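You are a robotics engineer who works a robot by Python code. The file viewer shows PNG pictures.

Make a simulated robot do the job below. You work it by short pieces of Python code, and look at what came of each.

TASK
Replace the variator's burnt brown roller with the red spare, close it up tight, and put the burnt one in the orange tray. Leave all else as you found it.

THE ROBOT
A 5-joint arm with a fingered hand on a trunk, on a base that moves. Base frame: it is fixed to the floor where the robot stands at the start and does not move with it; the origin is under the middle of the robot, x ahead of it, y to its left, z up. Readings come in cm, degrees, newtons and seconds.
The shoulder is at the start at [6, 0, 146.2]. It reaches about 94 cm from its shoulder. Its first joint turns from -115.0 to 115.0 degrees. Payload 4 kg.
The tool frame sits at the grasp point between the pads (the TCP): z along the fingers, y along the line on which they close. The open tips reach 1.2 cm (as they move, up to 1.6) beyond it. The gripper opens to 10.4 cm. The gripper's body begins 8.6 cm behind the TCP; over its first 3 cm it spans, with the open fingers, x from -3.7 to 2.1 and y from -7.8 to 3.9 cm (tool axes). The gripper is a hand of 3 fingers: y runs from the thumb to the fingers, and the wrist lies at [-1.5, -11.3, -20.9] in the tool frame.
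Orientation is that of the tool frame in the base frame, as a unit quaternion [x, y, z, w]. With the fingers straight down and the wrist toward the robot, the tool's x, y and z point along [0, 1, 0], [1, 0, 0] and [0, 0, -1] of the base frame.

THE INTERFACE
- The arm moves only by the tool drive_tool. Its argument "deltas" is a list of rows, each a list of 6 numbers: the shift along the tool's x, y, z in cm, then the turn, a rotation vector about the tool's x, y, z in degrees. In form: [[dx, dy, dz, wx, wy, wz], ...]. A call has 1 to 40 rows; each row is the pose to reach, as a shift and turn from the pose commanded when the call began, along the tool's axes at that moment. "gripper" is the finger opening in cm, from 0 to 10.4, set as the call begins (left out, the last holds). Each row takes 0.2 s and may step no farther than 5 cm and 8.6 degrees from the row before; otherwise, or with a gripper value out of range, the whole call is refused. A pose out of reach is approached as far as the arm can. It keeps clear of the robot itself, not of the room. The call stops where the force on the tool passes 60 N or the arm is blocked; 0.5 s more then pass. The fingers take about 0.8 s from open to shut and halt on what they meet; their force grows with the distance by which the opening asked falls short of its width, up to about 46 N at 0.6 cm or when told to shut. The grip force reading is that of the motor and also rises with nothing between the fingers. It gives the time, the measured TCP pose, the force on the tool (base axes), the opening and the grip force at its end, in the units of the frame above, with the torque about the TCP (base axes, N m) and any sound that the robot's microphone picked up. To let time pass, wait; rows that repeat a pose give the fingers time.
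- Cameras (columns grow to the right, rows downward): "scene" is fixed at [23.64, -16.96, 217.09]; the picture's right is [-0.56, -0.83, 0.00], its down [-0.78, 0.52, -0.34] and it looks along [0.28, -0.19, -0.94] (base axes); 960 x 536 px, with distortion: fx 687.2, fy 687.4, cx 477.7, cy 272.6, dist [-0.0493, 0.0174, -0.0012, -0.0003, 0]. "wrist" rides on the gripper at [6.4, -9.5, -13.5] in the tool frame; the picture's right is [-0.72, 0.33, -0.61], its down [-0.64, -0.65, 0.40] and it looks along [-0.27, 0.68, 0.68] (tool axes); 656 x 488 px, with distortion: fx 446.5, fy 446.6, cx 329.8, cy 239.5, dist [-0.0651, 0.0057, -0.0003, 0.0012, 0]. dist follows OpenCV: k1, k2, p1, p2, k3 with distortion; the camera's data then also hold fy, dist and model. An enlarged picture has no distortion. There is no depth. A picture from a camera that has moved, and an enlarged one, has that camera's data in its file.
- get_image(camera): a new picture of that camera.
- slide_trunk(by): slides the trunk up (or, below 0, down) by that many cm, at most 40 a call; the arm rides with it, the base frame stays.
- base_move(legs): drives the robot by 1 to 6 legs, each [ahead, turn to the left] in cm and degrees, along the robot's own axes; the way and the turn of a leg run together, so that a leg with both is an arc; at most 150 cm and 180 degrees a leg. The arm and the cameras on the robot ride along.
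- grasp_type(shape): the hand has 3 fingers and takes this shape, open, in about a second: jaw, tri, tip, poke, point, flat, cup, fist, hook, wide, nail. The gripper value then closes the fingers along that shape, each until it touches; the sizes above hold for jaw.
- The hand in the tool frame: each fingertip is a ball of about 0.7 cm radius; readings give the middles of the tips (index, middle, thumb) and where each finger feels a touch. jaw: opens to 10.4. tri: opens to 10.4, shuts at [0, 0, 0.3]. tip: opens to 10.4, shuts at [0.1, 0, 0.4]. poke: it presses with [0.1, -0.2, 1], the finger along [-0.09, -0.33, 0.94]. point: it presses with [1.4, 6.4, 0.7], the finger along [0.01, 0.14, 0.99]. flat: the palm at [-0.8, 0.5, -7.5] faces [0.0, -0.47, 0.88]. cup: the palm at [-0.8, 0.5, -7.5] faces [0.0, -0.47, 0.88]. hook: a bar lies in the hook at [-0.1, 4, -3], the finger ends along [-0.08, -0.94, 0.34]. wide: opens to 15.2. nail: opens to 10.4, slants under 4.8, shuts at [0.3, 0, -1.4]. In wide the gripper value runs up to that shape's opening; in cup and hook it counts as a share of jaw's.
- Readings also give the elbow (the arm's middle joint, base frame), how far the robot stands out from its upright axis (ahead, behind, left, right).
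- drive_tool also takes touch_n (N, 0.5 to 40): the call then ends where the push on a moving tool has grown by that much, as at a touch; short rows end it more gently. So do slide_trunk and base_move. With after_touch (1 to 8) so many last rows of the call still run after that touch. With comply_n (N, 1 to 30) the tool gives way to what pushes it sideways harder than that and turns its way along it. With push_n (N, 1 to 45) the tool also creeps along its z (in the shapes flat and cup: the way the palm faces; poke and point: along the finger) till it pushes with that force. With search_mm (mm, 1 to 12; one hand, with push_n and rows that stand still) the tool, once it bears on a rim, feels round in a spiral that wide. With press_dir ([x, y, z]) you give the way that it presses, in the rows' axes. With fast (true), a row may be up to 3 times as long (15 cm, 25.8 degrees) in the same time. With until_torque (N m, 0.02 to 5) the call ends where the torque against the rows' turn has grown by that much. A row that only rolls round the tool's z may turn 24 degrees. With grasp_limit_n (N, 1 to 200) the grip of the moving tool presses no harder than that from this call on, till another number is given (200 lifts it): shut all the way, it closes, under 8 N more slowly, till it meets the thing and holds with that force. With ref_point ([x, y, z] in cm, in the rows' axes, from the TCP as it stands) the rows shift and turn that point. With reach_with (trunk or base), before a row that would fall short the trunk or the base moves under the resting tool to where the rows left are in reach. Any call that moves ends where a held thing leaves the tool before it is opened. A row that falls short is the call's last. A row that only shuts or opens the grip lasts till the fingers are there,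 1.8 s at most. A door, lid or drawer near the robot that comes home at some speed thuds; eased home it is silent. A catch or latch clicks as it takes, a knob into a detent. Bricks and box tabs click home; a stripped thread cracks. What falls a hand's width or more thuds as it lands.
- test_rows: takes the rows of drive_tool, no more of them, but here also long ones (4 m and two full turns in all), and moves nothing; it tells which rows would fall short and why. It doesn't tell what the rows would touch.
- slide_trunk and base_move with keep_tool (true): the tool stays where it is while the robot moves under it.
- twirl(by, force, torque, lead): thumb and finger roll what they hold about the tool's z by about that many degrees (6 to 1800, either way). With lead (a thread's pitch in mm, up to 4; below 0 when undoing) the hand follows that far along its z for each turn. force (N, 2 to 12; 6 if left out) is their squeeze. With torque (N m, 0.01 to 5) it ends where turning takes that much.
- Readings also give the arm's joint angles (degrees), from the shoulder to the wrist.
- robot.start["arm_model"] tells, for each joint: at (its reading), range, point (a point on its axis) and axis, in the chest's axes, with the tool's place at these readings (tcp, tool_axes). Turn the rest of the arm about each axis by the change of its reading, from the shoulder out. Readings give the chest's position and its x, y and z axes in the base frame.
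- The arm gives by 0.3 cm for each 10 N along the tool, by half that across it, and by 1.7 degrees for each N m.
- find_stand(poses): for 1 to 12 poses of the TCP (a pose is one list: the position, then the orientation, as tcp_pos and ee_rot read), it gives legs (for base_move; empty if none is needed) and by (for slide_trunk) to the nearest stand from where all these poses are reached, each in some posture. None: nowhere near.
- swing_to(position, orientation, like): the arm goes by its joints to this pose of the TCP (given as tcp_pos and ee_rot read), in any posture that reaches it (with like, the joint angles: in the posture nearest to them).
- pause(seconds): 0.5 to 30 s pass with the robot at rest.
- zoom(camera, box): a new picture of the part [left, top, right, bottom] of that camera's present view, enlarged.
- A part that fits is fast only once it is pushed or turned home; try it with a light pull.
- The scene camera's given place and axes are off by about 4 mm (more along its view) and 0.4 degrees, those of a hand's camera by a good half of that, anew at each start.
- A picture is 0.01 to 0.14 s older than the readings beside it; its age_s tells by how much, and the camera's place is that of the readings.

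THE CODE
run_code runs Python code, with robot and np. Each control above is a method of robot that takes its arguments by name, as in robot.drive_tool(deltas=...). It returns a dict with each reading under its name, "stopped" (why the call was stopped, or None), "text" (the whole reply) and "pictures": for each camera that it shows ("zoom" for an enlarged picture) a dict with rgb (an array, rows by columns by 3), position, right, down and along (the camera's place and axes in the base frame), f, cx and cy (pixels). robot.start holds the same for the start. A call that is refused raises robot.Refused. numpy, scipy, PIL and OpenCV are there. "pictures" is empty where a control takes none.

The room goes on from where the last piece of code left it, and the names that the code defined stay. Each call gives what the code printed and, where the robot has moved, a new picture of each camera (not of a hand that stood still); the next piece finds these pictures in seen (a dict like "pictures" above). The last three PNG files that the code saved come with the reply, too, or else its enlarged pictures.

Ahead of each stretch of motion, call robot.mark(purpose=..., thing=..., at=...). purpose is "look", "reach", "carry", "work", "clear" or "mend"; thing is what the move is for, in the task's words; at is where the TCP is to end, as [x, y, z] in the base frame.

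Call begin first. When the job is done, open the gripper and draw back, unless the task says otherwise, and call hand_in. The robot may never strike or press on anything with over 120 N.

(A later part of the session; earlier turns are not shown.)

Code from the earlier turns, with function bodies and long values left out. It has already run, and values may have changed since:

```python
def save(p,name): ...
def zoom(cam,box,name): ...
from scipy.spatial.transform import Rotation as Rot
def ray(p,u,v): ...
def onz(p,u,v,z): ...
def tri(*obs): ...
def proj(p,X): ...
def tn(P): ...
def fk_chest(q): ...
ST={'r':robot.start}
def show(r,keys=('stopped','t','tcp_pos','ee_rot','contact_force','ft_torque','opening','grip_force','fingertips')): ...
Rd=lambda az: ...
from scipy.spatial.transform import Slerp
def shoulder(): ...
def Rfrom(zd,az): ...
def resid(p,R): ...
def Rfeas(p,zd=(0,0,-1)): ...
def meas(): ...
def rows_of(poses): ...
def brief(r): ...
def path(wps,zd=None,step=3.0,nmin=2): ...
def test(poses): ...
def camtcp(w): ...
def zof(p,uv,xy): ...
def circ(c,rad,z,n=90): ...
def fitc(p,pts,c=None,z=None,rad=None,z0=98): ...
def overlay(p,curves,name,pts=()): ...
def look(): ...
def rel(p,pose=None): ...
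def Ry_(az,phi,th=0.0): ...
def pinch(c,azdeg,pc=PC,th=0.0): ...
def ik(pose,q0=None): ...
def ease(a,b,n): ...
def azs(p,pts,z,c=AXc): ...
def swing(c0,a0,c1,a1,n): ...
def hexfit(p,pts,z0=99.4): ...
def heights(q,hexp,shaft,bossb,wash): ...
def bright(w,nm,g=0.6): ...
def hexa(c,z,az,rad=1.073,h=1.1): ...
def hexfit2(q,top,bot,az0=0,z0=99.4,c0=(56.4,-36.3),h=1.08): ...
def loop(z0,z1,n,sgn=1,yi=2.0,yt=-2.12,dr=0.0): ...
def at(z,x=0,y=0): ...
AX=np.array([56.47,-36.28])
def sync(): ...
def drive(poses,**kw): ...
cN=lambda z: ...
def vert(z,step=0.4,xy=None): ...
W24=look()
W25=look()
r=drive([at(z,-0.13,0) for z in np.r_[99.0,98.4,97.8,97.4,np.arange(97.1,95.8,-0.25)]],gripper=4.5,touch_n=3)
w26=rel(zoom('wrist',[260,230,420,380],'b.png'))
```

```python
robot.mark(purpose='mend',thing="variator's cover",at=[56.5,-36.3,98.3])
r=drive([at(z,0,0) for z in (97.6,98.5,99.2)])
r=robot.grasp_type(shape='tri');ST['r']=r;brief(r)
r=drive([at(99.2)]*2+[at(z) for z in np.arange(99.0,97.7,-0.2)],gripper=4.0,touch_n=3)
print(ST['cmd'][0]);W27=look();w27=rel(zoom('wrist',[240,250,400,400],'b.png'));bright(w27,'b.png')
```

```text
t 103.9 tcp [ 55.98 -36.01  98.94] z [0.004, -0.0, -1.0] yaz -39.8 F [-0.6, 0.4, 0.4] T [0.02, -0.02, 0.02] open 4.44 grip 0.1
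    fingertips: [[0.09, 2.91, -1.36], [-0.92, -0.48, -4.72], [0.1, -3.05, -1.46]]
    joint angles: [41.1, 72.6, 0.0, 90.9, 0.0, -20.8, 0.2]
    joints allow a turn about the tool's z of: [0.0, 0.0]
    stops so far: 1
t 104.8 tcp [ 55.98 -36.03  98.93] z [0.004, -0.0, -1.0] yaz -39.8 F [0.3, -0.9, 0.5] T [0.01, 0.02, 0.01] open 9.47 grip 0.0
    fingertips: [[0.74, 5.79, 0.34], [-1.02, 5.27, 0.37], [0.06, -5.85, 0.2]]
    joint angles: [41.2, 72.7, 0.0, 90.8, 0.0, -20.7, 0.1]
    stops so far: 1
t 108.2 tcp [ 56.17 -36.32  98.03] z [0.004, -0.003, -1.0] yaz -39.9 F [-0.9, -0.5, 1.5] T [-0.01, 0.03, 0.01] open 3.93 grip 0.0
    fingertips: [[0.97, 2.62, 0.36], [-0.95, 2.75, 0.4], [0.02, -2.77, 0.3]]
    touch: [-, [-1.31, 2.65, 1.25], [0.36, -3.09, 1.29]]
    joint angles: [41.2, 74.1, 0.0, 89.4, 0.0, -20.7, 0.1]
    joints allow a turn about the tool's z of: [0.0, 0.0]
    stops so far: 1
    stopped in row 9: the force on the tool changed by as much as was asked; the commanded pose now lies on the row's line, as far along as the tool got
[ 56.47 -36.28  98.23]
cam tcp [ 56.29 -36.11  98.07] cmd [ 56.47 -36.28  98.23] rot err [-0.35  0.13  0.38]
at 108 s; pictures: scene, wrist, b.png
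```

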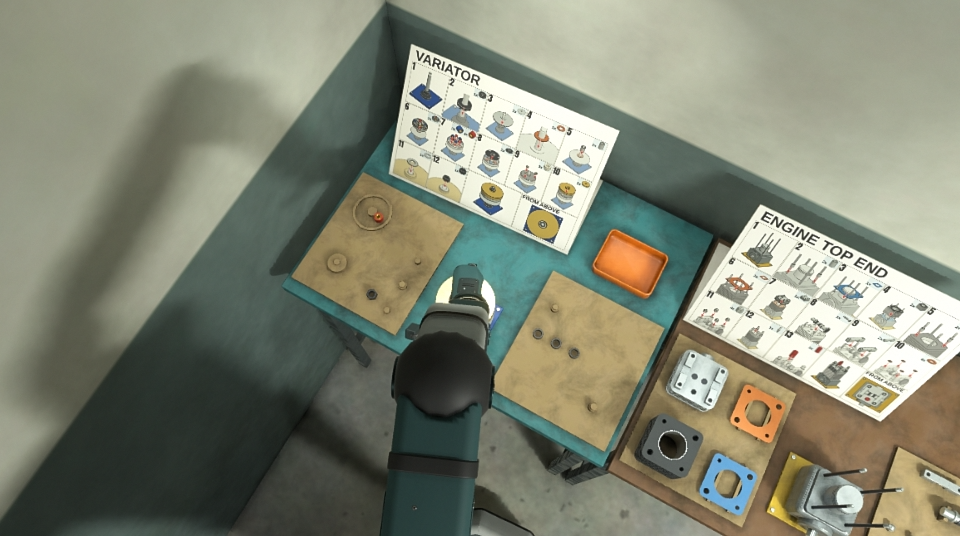

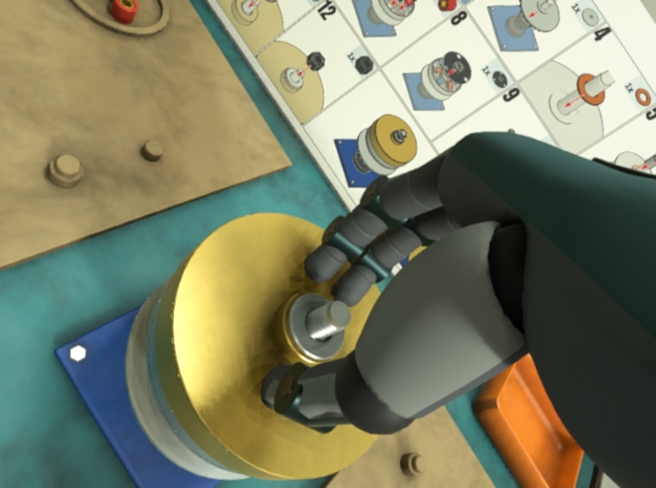

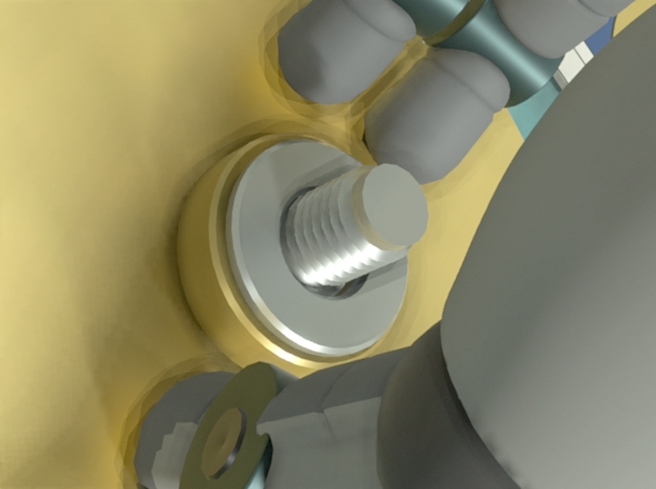

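```python
CH=np.array([3.96,-0.1,146.27]);CHR=Rot.from_euler('z',1.41,degrees=True).as_matrix()
def fkw(q):
    p,R,_=fk_chest(q);return CHR@p+CH,CHR@R
LOG=[]
_drive=drive
def drive(poses,**kw):
    r=_drive(poses,**kw)
    if 'push_n' in kw and not r['stopped']:
        ST['cmd']=(np.array([poses[-1][0][0],poses[-1][0][1],ST['cmd'][0][2]]),poses[-1][1])
    f=fkw(r['joint angles'])[0];LOG.append((ST['cmd'][0].copy(),meas()[0],f))
    print('    cmd',ST['cmd'][0],'read-cmd',meas()[0]-ST['cmd'][0],'fk-cmd',f-ST['cmd'][0]);return r
robot.mark(purpose='carry',thing="variator's cover with its washer",at=[36.7,-57.7,88.8])
r=drive(vert(ST['cmd'][0][2]-0.15,1)*4,gripper=0,grasp_limit_n=12)
w28=rel(zoom('wrist',[240,250,400,400],'a.png'));bright(w28,'a.png')
z0=ST['cmd'][0][2]
r=drive([at(z0+d) for d in (0.15,0.35,0.6,0.85,1.1,1.1,1.1)],touch_n=10)
w29=rel(zoom('wrist',[240,250,400,400],'b.png'));bright(w29,'b.png')
```

```text
t 109.4 tcp [ 56.21 -36.28  98.03] z [0.004, -0.003, -1.0] yaz -39.9 F [1.3, 0.1, 3.8] T [0.03, 0.01, -0.01] open 2.11 grip 11.9
    mean force: [0.5, 0.28, 4.84]
    fingertips: [[0.88, 1.84, 0.34], [-0.86, 2.06, 0.34], [0.07, -1.73, 0.31]]
    touch: [[0.56, 1.62, 0.77], [-0.76, 1.49, 0.4], [0.11, -1.56, 0.68]]
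    joint angles: [41.2, 74.1, 0.0, 89.4, 0.0, -20.7, 0.2]
    joints allow a turn about the tool's z of: [0.0, 0.0]
    stops so far: 1
    cmd [ 56.47 -36.28  98.08] read-cmd [-0.26  0.   -0.05] fk-cmd [-0.4  -0.09  0.09]
t 110.9 tcp [ 56.22 -36.21  99.01] z [0.004, -0.003, -1.0] yaz -39.9 F [1.9, 1.1, -1.3] T [0.01, -0.04, 0.0] open 1.75 grip 11.8
    mean force: [1.93, 0.92, -1.8]
    fingertips: [[0.77, 1.29, 0.25], [-0.92, 1.79, 0.38], [0.09, -1.07, 0.19]]
    touch: [[0.47, 1.3, 1.01], [-0.56, 1.43, 1.1], [-0.37, -1.22, 1.0]]
    joint angles: [41.2, 72.6, 0.0, 90.7, 0.0, -20.5, 0.2]
    joints allow a turn about the tool's z of: [0.0, 0.0]
    stops so far: 1
    cmd [ 56.47 -36.28  99.18] read-cmd [-0.25  0.07 -0.17] fk-cmd [-0.44 -0.06 -0.08]
at 111 s; pictures: scene, wrist, a.png, b.png
```

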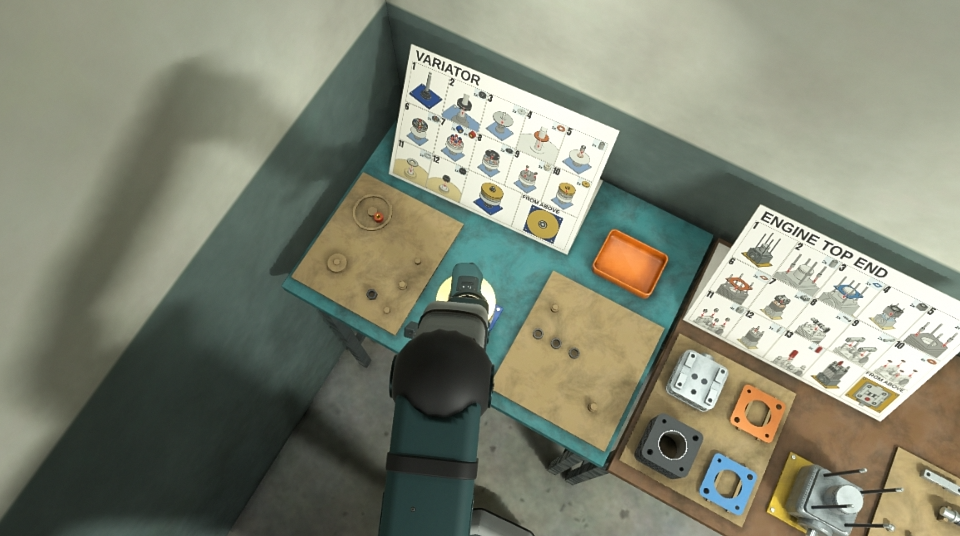

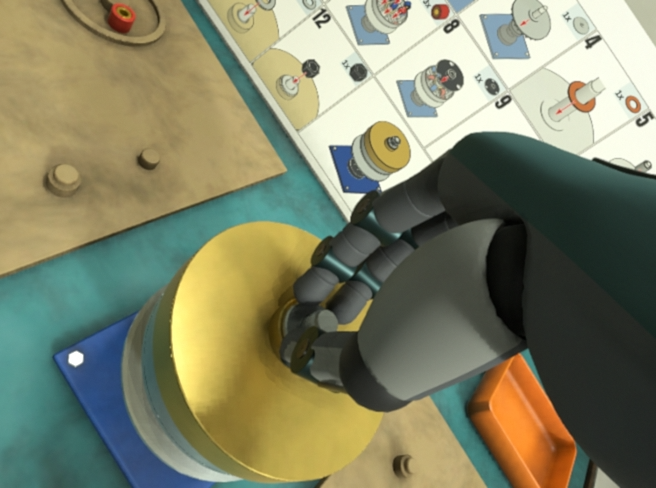

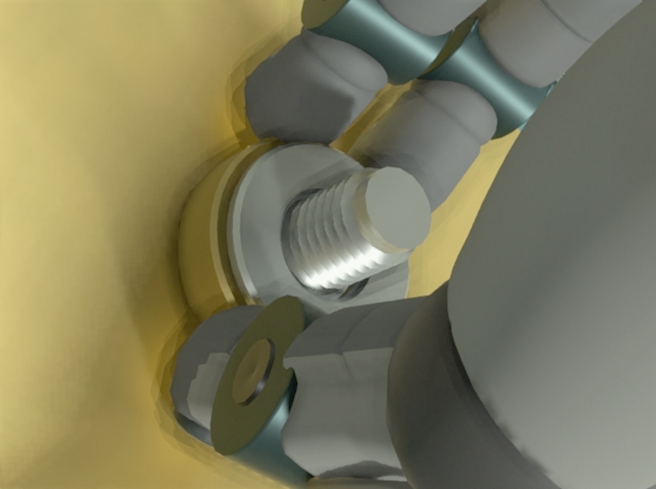

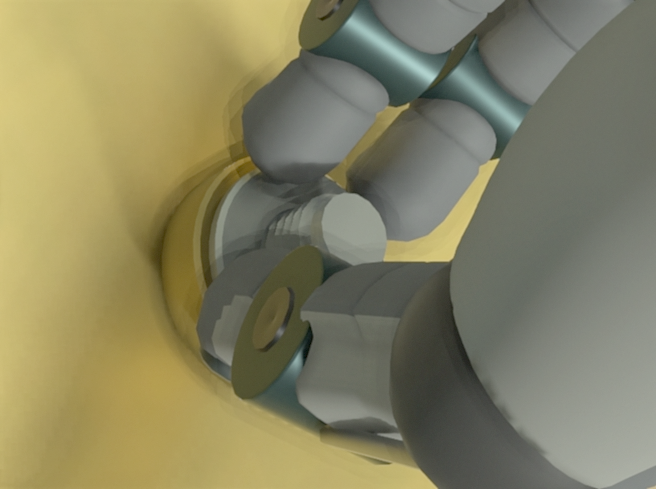

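```python
robot.mark(purpose='mend',thing="variator's cover",at=[56.5,-36.3,99.3])
r=drive([at(z) for z in (99.0,98.8,98.6,98.5)])
r=drive([at(98.5)]*2+[at(z) for z in (98.7,99.1,99.4)],gripper=4.5)
r=robot.grasp_type(shape='nail');ST['r']=r;brief(r)
for q,c in [([41.4,72.2,0,90.9,0,-20.2,-0.1],(56.37,-36.31,99.45)),([41.3,72.1,0,90.6,0,-19.4,-0.1],(56.45,-36.29,99.45)),([41.3,71.6,0,91.1,0,-19.6,0],(56.5,-36.3,99.8)),([41.3,71.4,0,91.3,0,-19.6,0.1],(56.47,-36.28,99.9)),([23.9,95,0,56.6,0,-8.6,0.1],(70.9,-23.2,89.3)),([24.0,99.5,0,50.9,0,-7.4,0.1],(70.9,-23.2,87.28)),([24,96.6,0,54.6,0,-8.3,0.1],(70.9,-23.2,88.6)),([41.3,67.4,0,94.1,0,-18.2,-0.1],(56.47,-36.28,102.5)),([41.2,77,0,86.4,0,-20,0.1],(56.57,-36.16,96.4)),([41.2,72.1,0,91.1,0,-20.4,0.1],(56.47,-36.28,99.4)),([41.1,72.6,0,90.9,0,-20.8,0.2],(56.47,-36.28,99.2))]:
    print(fkw(q)[0]-np.array(c))
W30=rel(look());overlay(W30,[circ(AX,5.42,97.3),circ(AX,5.42,95.7),circ(AX,1.3,98.3),circ(AX,0.5,99.6)],'a.png')
w30=rel(zoom('wrist',[250,285,350,380],'b.png'));overlay(w30,[circ(AX,1.48,97.3),circ(AX,1.3,98.3),circ(AX,0.5,99.6)],'b.png')
```

```text
t 111.9 tcp [ 56.18 -36.11  98.58] z [0.007, -0.006, -1.0] yaz -39.9 F [2.8, 1.8, 7.5] T [-0.03, -0.04, 0.01] open 1.75 grip 11.5
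    fingertips: [[0.77, 1.29, 0.25], [-0.87, 1.67, 0.44], [0.09, -1.07, 0.19]]
    touch: [[0.51, 1.27, 1.05], [-0.63, 1.52, 1.14], [-0.42, -1.16, 1.08]]
    joint angles: [41.1, 73.3, 0.0, 90.2, 0.0, -21.0, 0.2]
    joints allow a turn about the tool's z of: [0.0, 0.0]
    stops so far: 1
    cmd [ 56.47 -36.28  98.5 ] read-cmd [-0.29  0.17  0.08] fk-cmd [-0.32 -0.03  0.2 ]
t 114.4 tcp [ 55.99 -36.17  99.26] z [0.001, 0.003, -1.0] yaz -39.8 F [0.5, 0.4, 0.1] T [-0.02, 0.0, -0.01] open 4.5 grip 0.0
    fingertips: [[0.79, 3.05, 0.37], [-0.76, 2.91, 0.4], [0.06, -3.11, 0.39]]
    joint angles: [41.3, 72.1, 0.0, 91.0, 0.0, -20.2, 0.0]
    joints allow a turn about the tool's z of: [0.0, 0.0]
    stops so far: 1
    cmd [ 56.47 -36.28  99.4 ] read-cmd [-0.48  0.11 -0.14] fk-cmd [-0.5  -0.16  0.02]
t 115.3 tcp [ 56.   -36.16  99.29] z [0.001, 0.003, -1.0] yaz -39.8 F [-0.5, 1.0, -0.1] T [0.02, -0.01, 0.0] open 9.97 grip 0.0
    fingertips: [[0.1, 5.77, 0.22], [-0.96, -0.36, -4.42], [0.04, -5.93, 0.23]]
    joint angles: [41.2, 72.1, 0.0, 91.1, 0.0, -20.2, 0.1]
    stops so far: 1
[-0.46 -0.22 -0.09]
[-0.42 -0.21 -0.02]
[-0.45 -0.2  -0.03]
[-0.44 -0.2  -0.02]
[-0.32 -0.21 -0.03]
[-0.38 -0.31 -0.19]
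[-0.33 -0.33 -0.1 ]
[-0.43 -0.22 -0.05]
[-0.44 -0.27 -0.04]
[-0.44 -0.07  0.01]
[-0.43  0.07 -0.13]
cam tcp [ 56.25 -36.14  99.27] cmd [ 56.47 -36.28  99.4 ] rot err [-0.18  0.02  0.32]
at 115 s; pictures: scene, wrist, a.png, b.png
```

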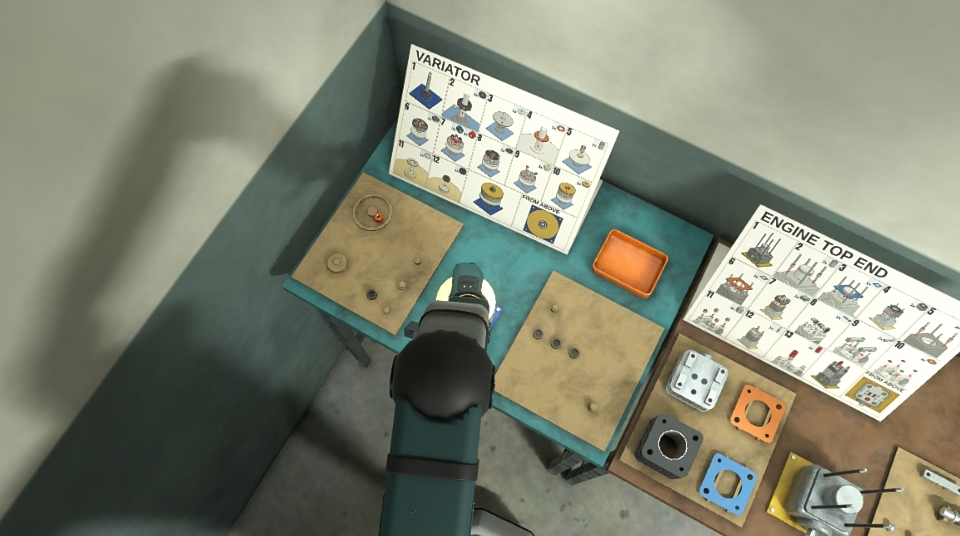

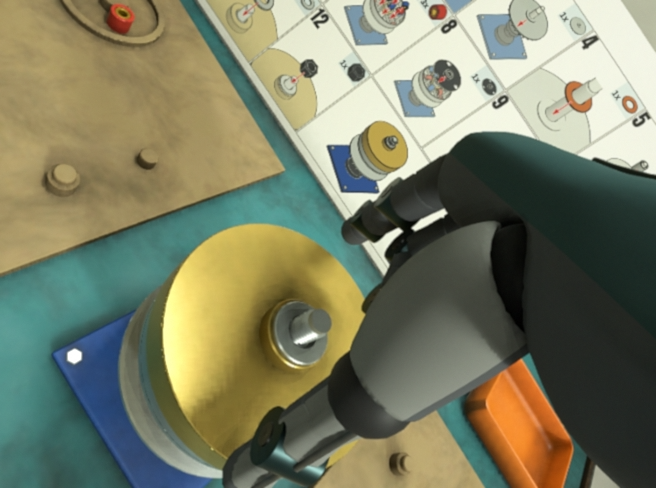

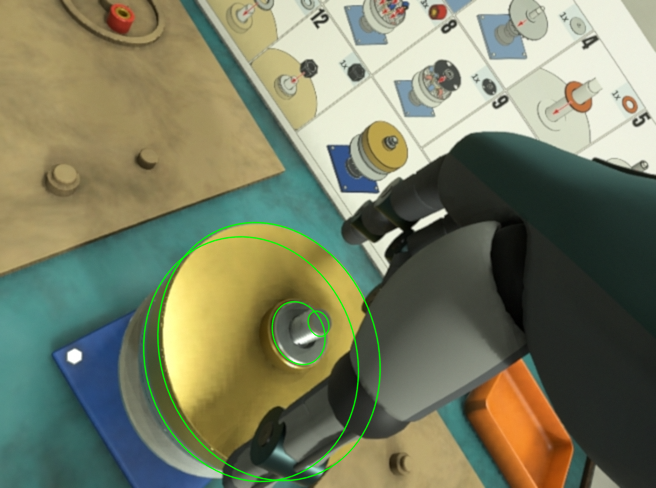

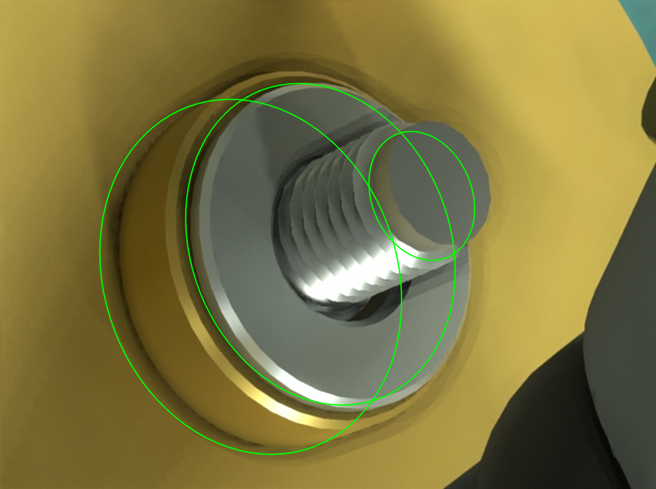

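```python
FKO=np.array([0.44,0.21,0.03])
def est():
    p,R=fkw(ST['r']['joint angles']);return p+FKO,R
print(np.degrees(Rot.from_matrix(ST['cmd'][1].T@est()[1]).as_rotvec()))
def drive(poses,**kw):
    start=ST['cmd'];e0=ST.get('err',np.zeros(3))
    r=robot.drive_tool(deltas=rows_of(poses),**kw);ST['r']=r
    F=np.array(r.get('mean force',r['contact_force']));m=est()[0]-e0
    if r['stopped'] and "row's line" in r['text']:
        best=None;seq=[start]+list(poses)
        for a,b in zip(seq,seq[1:]):
            d=b[0]-a[0];u=0 if d@d<1e-9 else np.clip((m-a[0])@d/(d@d),0,1);p=a[0]+u*d;e=np.linalg.norm(p-m)
            if best is None or e<best[0]: best=(e,p,Slerp([0,1],Rot.from_matrix([a[1],b[1]]))(u).as_matrix())
        ST['cmd']=best[1:]
    elif r['stopped']: ST['cmd']=est()
    elif 'push_n' in kw or 'search_mm' in kw: ST['cmd']=(np.array([poses[-1][0][0],poses[-1][0][1],m[2]-0.03*F[2]]),poses[-1][1])
    else: ST['cmd']=poses[-1]
    brief(r);print('    cmd',ST['cmd'][0],'est-cmd',est()[0]-ST['cmd'][0],'F tool',ST['cmd'][1].T@F);return r
def rele(p): return rel(p,(est()[0],ST['cmd'][1]))
ST['cmd']=(ST['cmd'][0]+np.array([0,0.08,0]),ST['cmd'][1])
AX=np.array([56.5,-36.31])
robot.mark(purpose='reach',thing="variator's cover",at=[56.4,-36.4,96.4])
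r=drive([at(99.4,-0.13)]*2+[at(z,-0.13,0) for z in np.r_[99.0,98.4,97.8,97.3,np.arange(97.0,96.15,-0.2)]]+[at(96.2,-0.13)]*2,gripper=4.2,touch_n=14)
w31=rele(zoom('wrist',[260,230,420,400],'b.png'));bright(w31,'b.png')
```

```text
[-0.01  0.06  0.39]
t 119.0 tcp [ 56.39 -36.44  96.76] z [0.015, 0.0, -1.0] yaz -40.5 F [-5.0, -6.3, 7.6] T [0.12, -0.09, 0.02] open 4.29 grip 0.1
    mean force: [-3.99, -6.57, 9.43]
    fingertips: [[0.06, 2.82, -1.41], [-0.85, -0.48, -4.6], [0.13, -2.92, -1.53]]
    touch: [-, [-0.52, 0.12, -2.52], -]
    joint angles: [41.2, 76.6, 0.0, 86.8, 0.0, -21.0, 0.7]
    joints allow a turn about the tool's z of: [0.0, 0.0]
    stops so far: 1
    stopped in row 13: the force on the tool changed by as much as was asked; the commanded pose now lies on the row's line, as far along as the tool got
    cmd [ 56.42 -36.41  96.84] est-cmd [ 0.44 -0.    0.  ] F tool [-7.61  1.11 -9.43]
at 119 s; pictures: scene, wrist, b.png
```

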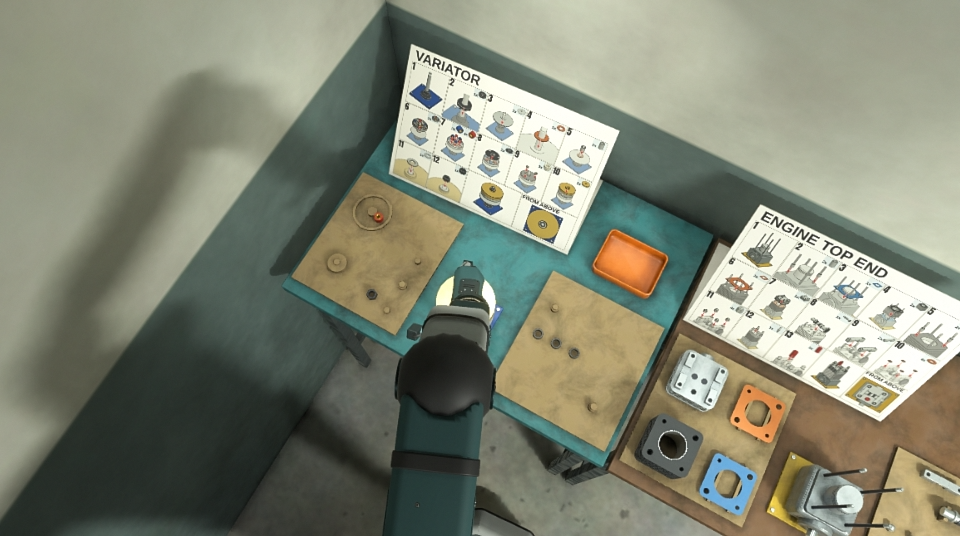

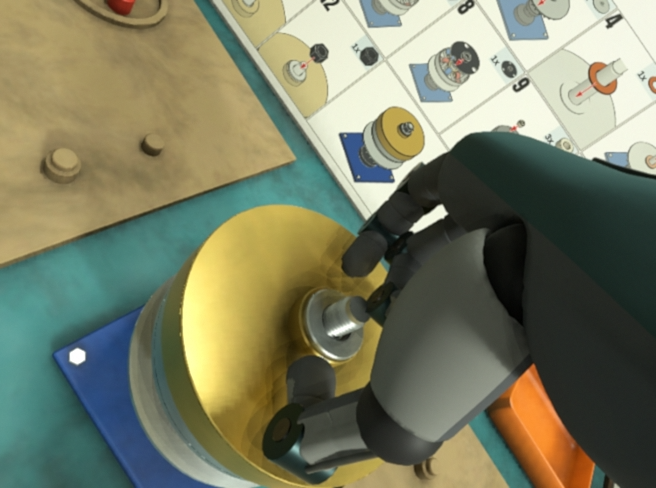

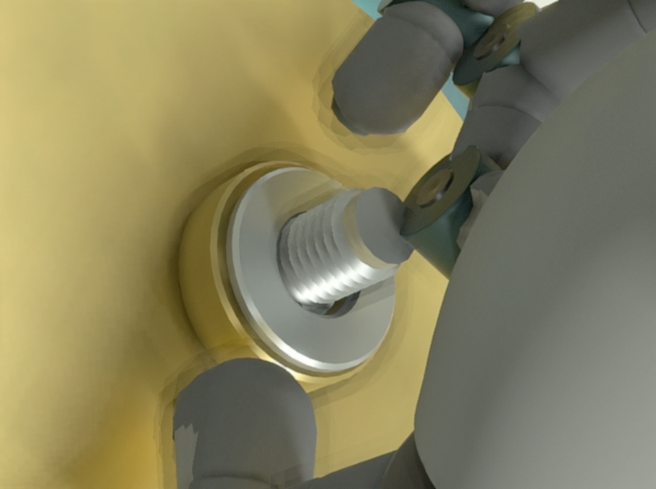

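```python
robot.mark(purpose='mend',thing="variator's cover",at=[56.6,-36.2,96.05])
r=drive([at(z,-0.05) for z in (97.5,98.4,99.2)])
r=robot.grasp_type(shape='wide');ST['r']=r;brief(r)
W32=rele(look());overlay(W32,[circ(AX,5.42,97.3),circ(AX,5.42,95.7),circ(AX,1.3,98.3),circ(AX,0.5,99.6)],'a.png')
r=drive([at(z,0.15,0) for z in ease(99.2,96.05,5)],gripper=11.9,touch_n=6)
W33=rele(look());overlay(W33,[circ(AX,5.42,97.3),circ(AX,5.42,95.7),circ(AX,1.3,98.3),circ(AX,0.5,99.6)],'b.png')
```

```text
t 120.1 tcp [ 56.35 -36.29  98.87] z [0.01, -0.002, -1.0] yaz -40.2 F [0.3, 0.8, 0.0] T [0.04, -0.02, -0.01] open 4.29 grip 0.2
    fingertips: [[0.06, 2.82, -1.41], [-0.9, -0.35, -4.68], [0.13, -2.92, -1.53]]
    joint angles: [41.3, 73.1, 0.0, 90.1, 0.0, -20.6, 0.4]
    joints allow a turn about the tool's z of: [0.0, 0.0]
    stops so far: 1
    cmd [ 56.47 -36.35  99.2 ] est-cmd [ 0.09  0.02 -0.3 ] F tool [ 0.81 -0.28  0.  ]
t 121.0 tcp [ 56.38 -36.25  98.86] z [0.01, -0.002, -1.0] yaz -40.2 F [0.1, 0.6, 0.2] T [-0.01, -0.02, -0.02] open 14.66 grip 0.1
    fingertips: [[0.56, 8.22, -1.39], [-1.03, 7.67, -0.94], [-0.08, -8.18, -1.21]]
    joint angles: [41.2, 73.1, 0.0, 90.0, 0.0, -20.5, 0.5]
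    stops so far: 1
cam tcp [ 56.46 -36.26  98.86] cmd [ 56.47 -36.35  99.2 ] rot err [-0.47  0.4   0.63]
t 122.8 tcp [ 56.5  -36.21  95.81] z [0.011, 0.001, -1.0] yaz -40.1 F [0.3, 0.8, 0.8] T [0.0, 0.0, -0.04] open 11.84 grip 0.1
    fingertips: [[0.6, 6.41, -0.01], [-1.08, 6.68, -0.02], [0.07, -6.56, -0.21]]
    joint angles: [41.0, 78.1, 0.0, 85.8, 0.0, -21.2, 0.6]
    joints allow a turn about the tool's z of: [0.0, 0.0]
    stops so far: 1
    cmd [ 56.6  -36.19  96.05] est-cmd [ 0.16  0.13 -0.28] F tool [ 0.81 -0.28 -0.8 ]
cam tcp [ 56.53 -36.11  95.72] cmd [ 56.6  -36.19  96.05] rot err [-0.51  0.41  0.73]
at 123 s; pictures: scene, wrist, a.png, b.png
```

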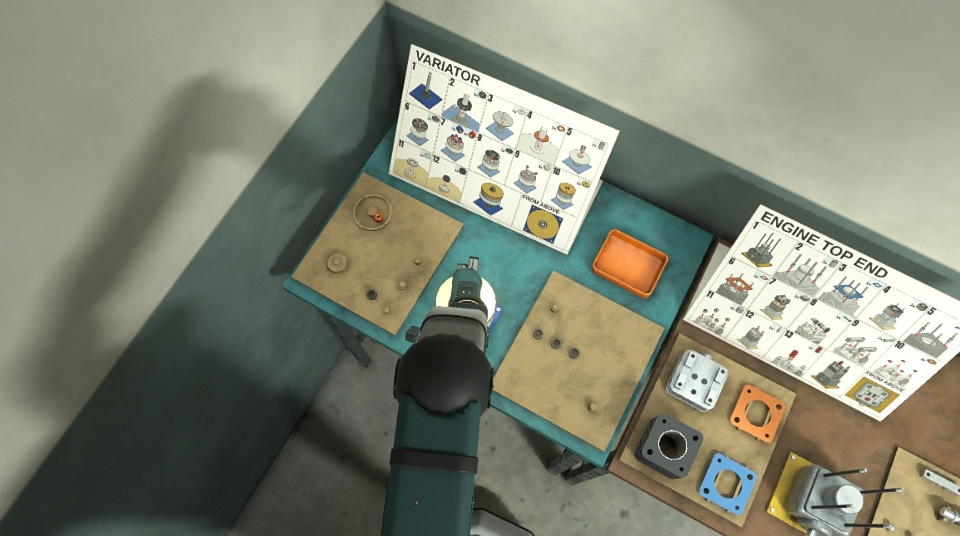

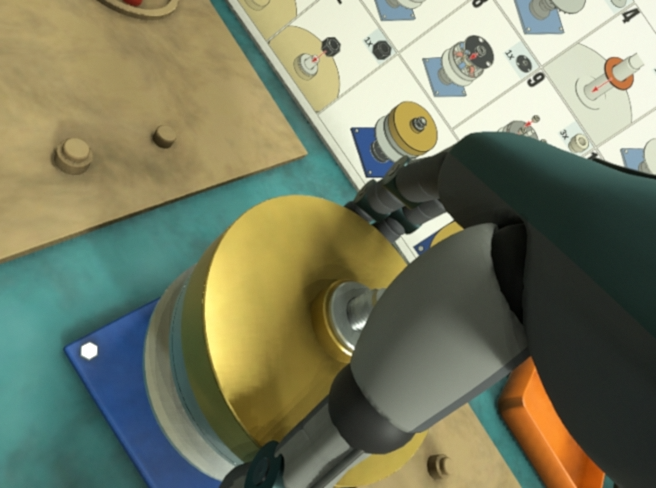

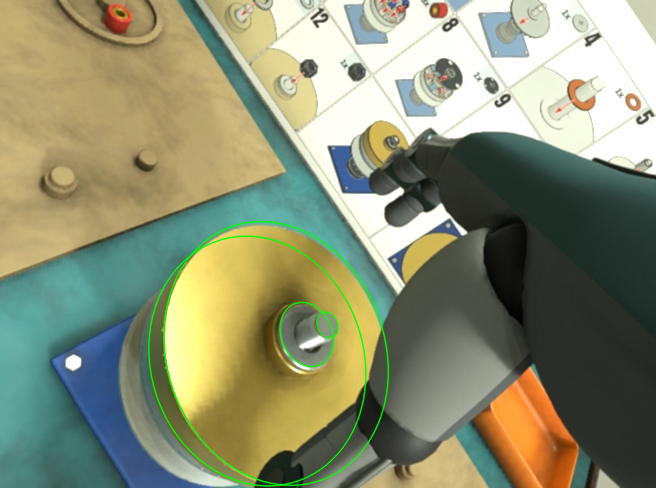

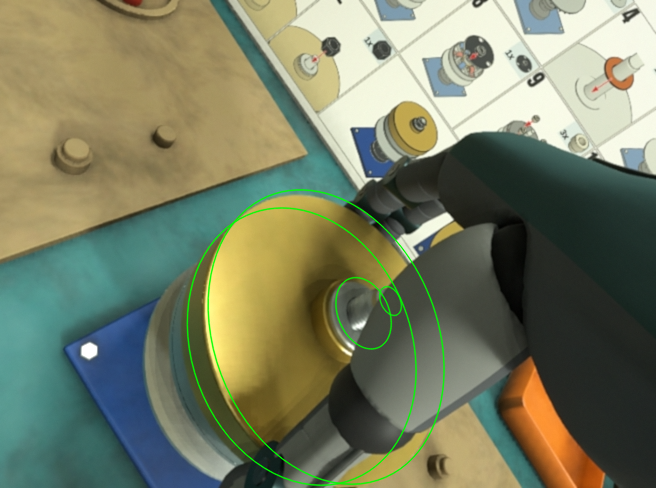

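```python
ST['sh']=CH+CHR@np.array([6,0,0])+FKO
RV=Rfeas([AX[0],AX[1],99.3]);AZV=np.degrees(np.arctan2(RV[1,1],RV[0,1]));print(AZV)
def resync(): ST['cmd']=est()
def rele(p): return rel(p,est())
resync()
robot.mark(purpose='reach',thing="variator's cover",at=[56.6,-36.2,96.0])
COVZ=96.0
r=drive([at(COVZ,0.15,0)]*6,gripper=9.0,grasp_limit_n=7)
W34=rele(look());overlay(W34,[circ(AX,5.42,97.3),circ(AX,5.42,95.7),circ(AX,1.3,98.3),circ(AX,0.5,99.6)],'b.png')
```

```text
-39.891648466897415
t 124.2 tcp [ 56.34 -36.45  95.91] z [-0.004, 0.0, -1.0] yaz -39.6 F [0.7, 3.6, 0.6] T [0.02, 0.04, -0.01] open 10.88 grip 6.9
    mean force: [0.55, 2.28, 0.33]
    fingertips: [[0.57, 6.04, 0.11], [-1.12, 5.99, 0.32], [0.04, -6.23, 0.06]]
    touch: [[0.56, 5.47, -0.68], [-1.1, 5.51, 0.28], [-0.05, -5.4, -0.84]]
    joint angles: [41.2, 77.7, 0.0, 85.8, 0.0, -20.4, -0.3]
    joints allow a turn about the tool's z of: [0.0, 0.0]
    stops so far: 1
    cmd [ 56.6  -36.19  96.  ] est-cmd [ 0.02 -0.1   0.01] F tool [ 2.1  -1.03 -0.33]
cam tcp [ 56.43 -36.22  96.01] cmd [ 56.6  -36.19  96.  ] rot err [-0.04 -0.12 -0.33]
at 124 s; pictures: scene, wrist, b.png
```

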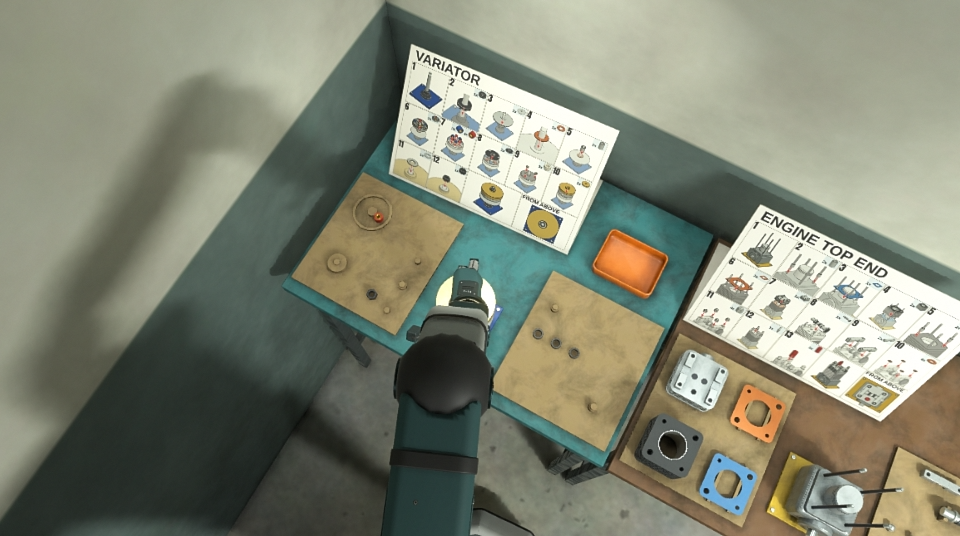

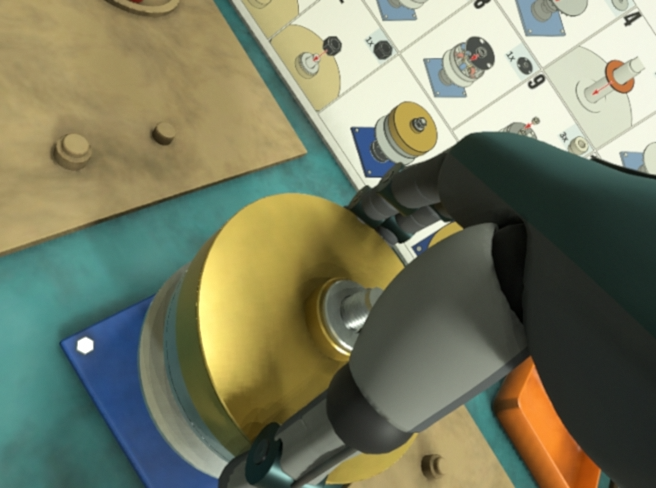

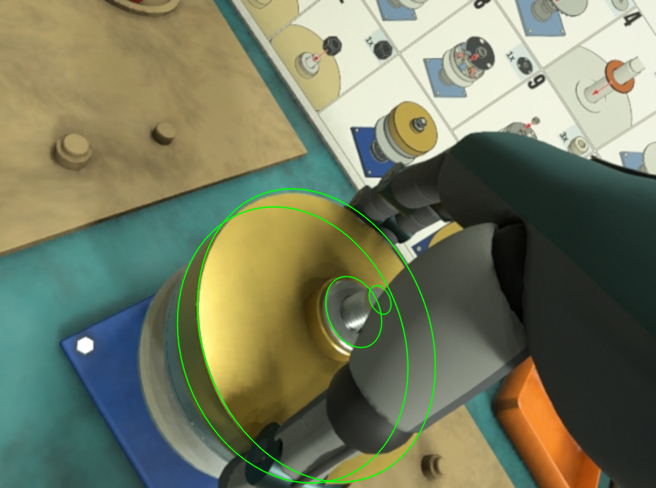

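```python
robot.mark(purpose='carry',thing="variator's cover with its washer",at=[36.7,-57.7,87.2])
r=drive([at(z,0.2,0) for z in (96.1,96.3,96.6,96.9,97.2,97.2,97.2)],gripper=9.0,grasp_limit_n=9,touch_n=8)
W35=rele(look());dz=est()[0][2]-96.0;overlay(W35,[circ(AX,5.42,97.3+dz),circ(AX,5.42,95.7+dz),circ(AX,1.3,98.3+dz),circ(AX,0.5,99.6)],'b.png')
```

```text
t 126.3 tcp [ 56.74 -36.76  97.56] z [-0.008, 0.003, -1.0] yaz -39.6 F [5.2, -3.9, 2.7] T [0.2, 0.25, 0.01] open 9.09 grip 8.9
    mean force: [3.93, -2.91, 4.42]
    fingertips: [[0.56, 5.19, 0.39], [-1.12, 5.16, 0.35], [-0.08, -4.64, 0.38]]
    touch: [[0.72, 4.8, 0.16], [-0.96, 4.78, 0.39], [0.02, -5.01, 1.12]]
    joint angles: [41.3, 75.4, 0.0, 86.6, 0.0, -18.6, -0.3]
    joints allow a turn about the tool's z of: [0.0, 0.0]
    stops so far: 1
    stopped in row 7: the force on the tool changed by as much as was asked; the commanded pose now lies on the row's line, as far along as the tool got
    cmd [ 56.63 -36.16  97.2 ] est-cmd [ 0.37 -0.59  0.48] F tool [ 0.27  4.88 -4.42]
cam tcp [ 56.91 -36.77  97.58] cmd [ 56.63 -36.16  97.2 ] rot err [ 0.22 -0.09 -0.03]
at 126 s; pictures: scene, wrist, b.png
```

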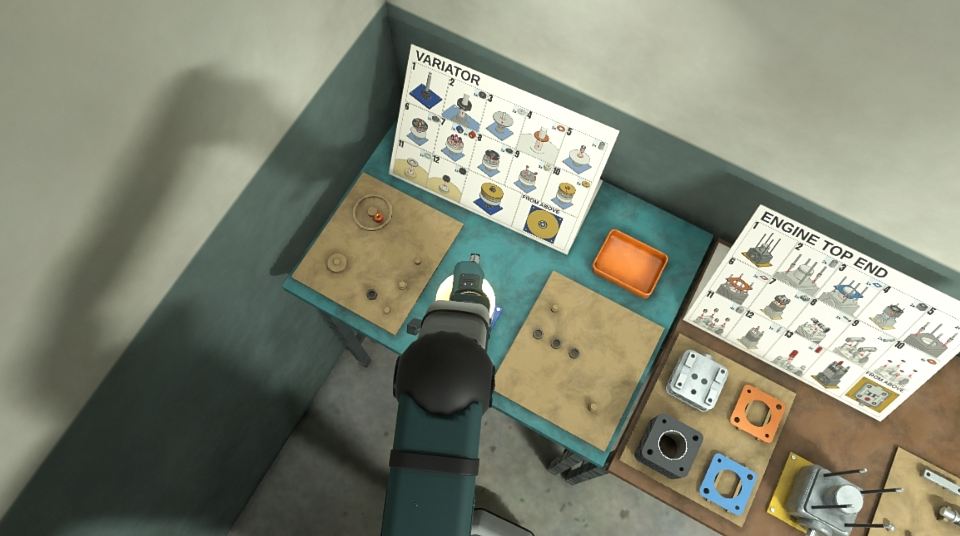

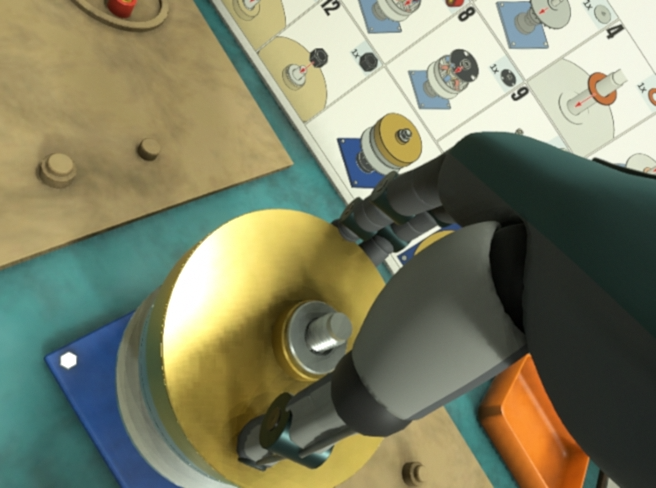

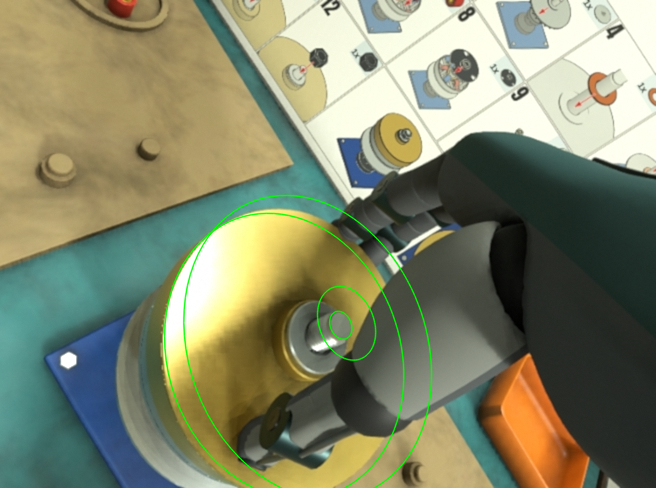

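```python
robot.mark(purpose='mend',thing="variator's cover",at=[56.6,-36.2,96.1])
r=drive([at(z,0.15,0) for z in (97.2,97.2,97.2,97.0,96.7,96.3,96.0,96.0,96.0)],gripper=12.0)
W36=rele(look());overlay(W36,[circ(AX,5.42,97.3),circ(AX,5.42,95.7),circ(AX,1.3,98.3),circ(AX,0.5,99.6)],'a.png')
w36=rele(zoom('wrist',[120,170,440,488],'c.png'));bright(w36,'c.png')
```

```text
t 129.4 tcp [ 56.48 -36.78  96.16] z [-0.006, 0.004, -1.0] yaz -39.6 F [0.3, -1.0, 0.4] T [-0.01, 0.01, -0.04] open 12.04 grip 0.0
    mean force: [0.22, -0.4, 0.13]
    fingertips: [[0.63, 6.58, -0.12], [-1.1, 6.73, -0.19], [-0.01, -6.7, -0.29]]
    joint angles: [41.2, 77.5, 0.0, 85.0, 0.0, -19.2, -0.2]
    joints allow a turn about the tool's z of: [0.0, 0.0]
    stops so far: 1
    cmd [ 56.6  -36.19  96.  ] est-cmd [ 0.4  -0.41  0.33] F tool [-0.17  0.42 -0.13]
cam tcp [ 56.76 -36.58  96.26] cmd [ 56.6  -36.19  96.  ] rot err [ 0.16 -0.03 -0.09]
at 129 s; pictures: scene, wrist, a.png, c.png
```

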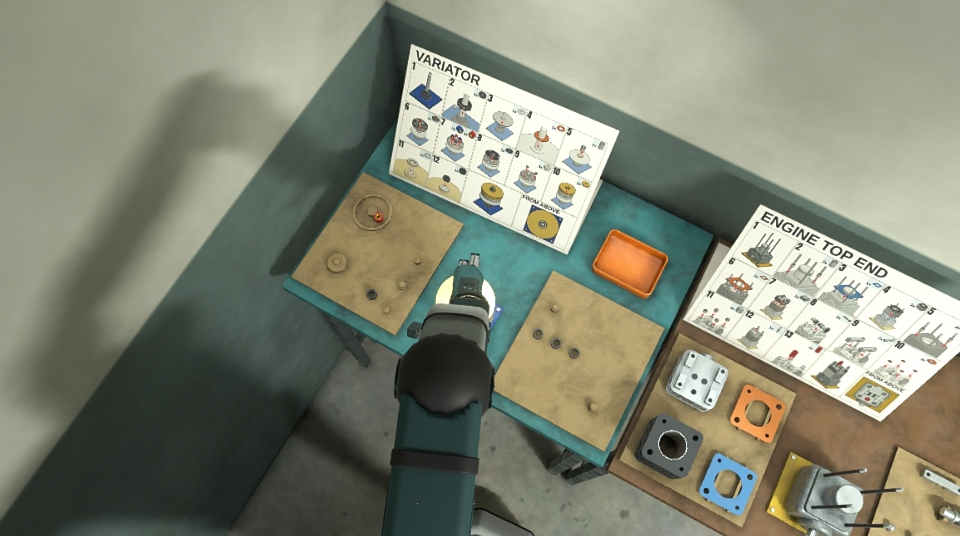

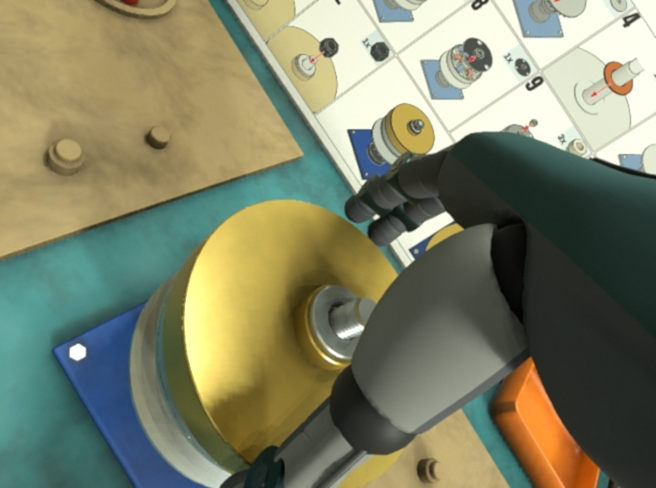

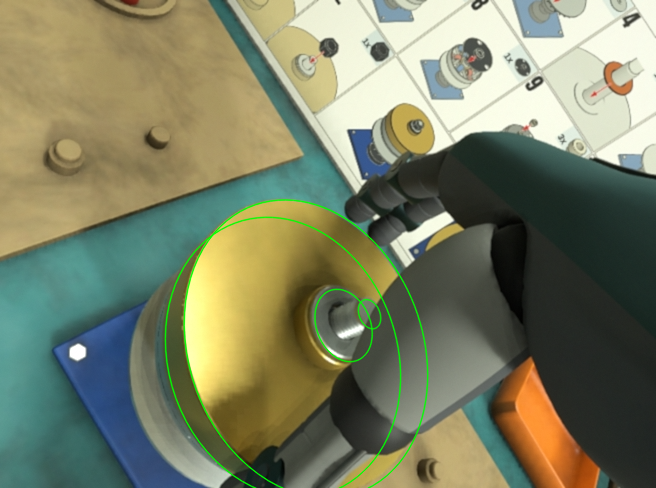

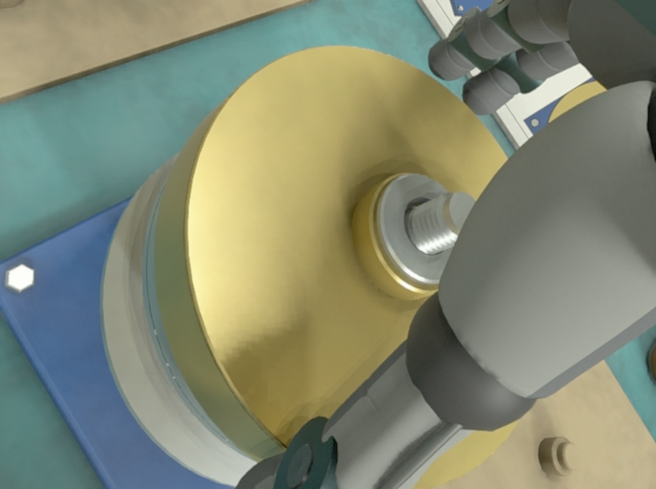

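```python
resync()
r=drive([at(95.9,0.2,0)]*2)
r=drive([at(95.9,0.2,0)]*5,gripper=9.0,grasp_limit_n=7)
r=drive([at(95.9,0.2,0)]*4,gripper=9.0,grasp_limit_n=25)
for z in (96.15,96.4):
    r=drive([at(z,0.2,0)]*4)
W37=rele(look());overlay(W37,[circ(AX,5.42,97.3),circ(AX,5.42,95.7),circ(AX,1.3,98.3),circ(AX,0.5,99.6)],'a.png')
```

```text
t 129.9 tcp [ 56.1  -36.15  95.76] z [-0.0, -0.004, -1.0] yaz -39.7 F [-0.2, -0.4, 0.3] T [-0.05, -0.01, 0.05] open 12.04 grip 0.1
    fingertips: [[0.63, 6.58, -0.12], [-1.1, 6.73, -0.19], [-0.01, -6.7, -0.29]]
    joint angles: [41.2, 77.8, 0.0, 86.2, 0.0, -21.2, -0.1]
    joints allow a turn about the tool's z of: [0.0, 0.0]
    stops so far: 1
    cmd [ 56.63 -36.16  95.9 ] est-cmd [-0.13 -0.02 -0.01] F tool [-0.44  0.1  -0.3 ]
t 131.5 tcp [ 56.38 -36.26  95.95] z [0.003, -0.007, -1.0] yaz -39.6 F [2.7, -0.8, 3.6] T [-0.06, -0.07, 0.01] open 10.82 grip 6.9
    mean force: [1.86, -0.88, 2.97]
    fingertips: [[0.58, 6.21, 0.1], [-1.11, 6.0, 0.18], [0.04, -6.18, 0.0]]
    touch: [[0.54, 5.39, -0.64], [-1.14, 5.32, 0.19], [0.03, -5.54, -1.09]]
    joint angles: [41.1, 77.6, 0.0, 86.2, 0.0, -21.3, -0.1]
    joints allow a turn about the tool's z of: [0.0, 0.0]
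    stops so far: 1
    cmd [ 56.63 -36.16  95.9 ] est-cmd [ 0.1  -0.08  0.22] F tool [ 0.51  1.99 -2.97]
t 132.4 tcp [ 56.25 -35.98  96.22] z [0.008, -0.007, -1.0] yaz -39.6 F [-0.4, 0.6, 8.7] T [-0.02, -0.13, 0.0] open 9.89 grip 25.0
    mean force: [1.05, 0.36, 5.65]
    fingertips: [[0.71, 6.18, 0.1], [-1.18, 5.98, 0.26], [-0.02, -5.98, 0.1]]
    touch: [[0.59, 5.47, -0.4], [-1.2, 5.55, 0.32], [0.09, -5.29, -0.94]]
    joint angles: [41.1, 77.5, 0.0, 86.6, 0.0, -21.6, 0.0]
    joints allow a turn about the tool's z of: [0.0, 0.0]
    stops so far: 1
    cmd [ 56.63 -36.16  95.9 ] est-cmd [-0.04  0.04  0.21] F tool [ 0.95  0.58 -5.65]
t 133.4 tcp [ 56.38 -36.24  96.36] z [0.011, -0.01, -1.0] yaz -39.7 F [2.4, 0.0, 7.3] T [-0.04, -0.16, -0.02] open 10.24 grip 25.2
    mean force: [1.75, 0.36, 6.89]
    fingertips: [[0.71, 5.71, 0.33], [-1.09, 5.64, 0.44], [-0.02, -5.98, 0.1]]
    touch: [[0.74, 5.27, -0.15], [-1.1, 5.33, 0.46], [-0.02, -5.41, -0.88]]
    joint angles: [41.1, 77.1, 0.0, 86.8, 0.0, -21.7, 0.0]
    joints allow a turn about the tool's z of: [0.0, 0.0]
    stops so far: 1
    cmd [ 56.63 -36.16  96.15] est-cmd [ 0.12 -0.09  0.3 ] F tool [ 1.39  1.12 -6.89]
t 134.3 tcp [ 56.43 -36.19  96.41] z [0.008, -0.007, -1.0] yaz -39.7 F [2.9, 0.1, 3.6] T [-0.06, -0.14, 0.02] open 10.24 grip 25.3
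    mean force: [2.23, 0.1, 2.79]
    fingertips: [[0.71, 5.71, 0.33], [-1.16, 5.74, 0.4], [0.1, -5.93, 0.24]]
    touch: [[0.62, 5.3, 0.0], [-1.16, 5.44, 0.39], [0.04, -5.31, -0.83]]
    joint angles: [41.0, 76.9, 0.0, 87.0, 0.0, -21.5, 0.0]
    joints allow a turn about the tool's z of: [0.0, 0.0]
    stops so far: 1
    cmd [ 56.63 -36.16  96.4 ] est-cmd [0.11 0.05 0.13] F tool [ 1.5   1.65 -2.79]
cam tcp [ 56.48 -36.08  96.43] cmd [ 56.63 -36.16  96.4 ] rot err [-0.69  0.11 -0.07]
at 134 s; pictures: scene, wrist, a.png
```

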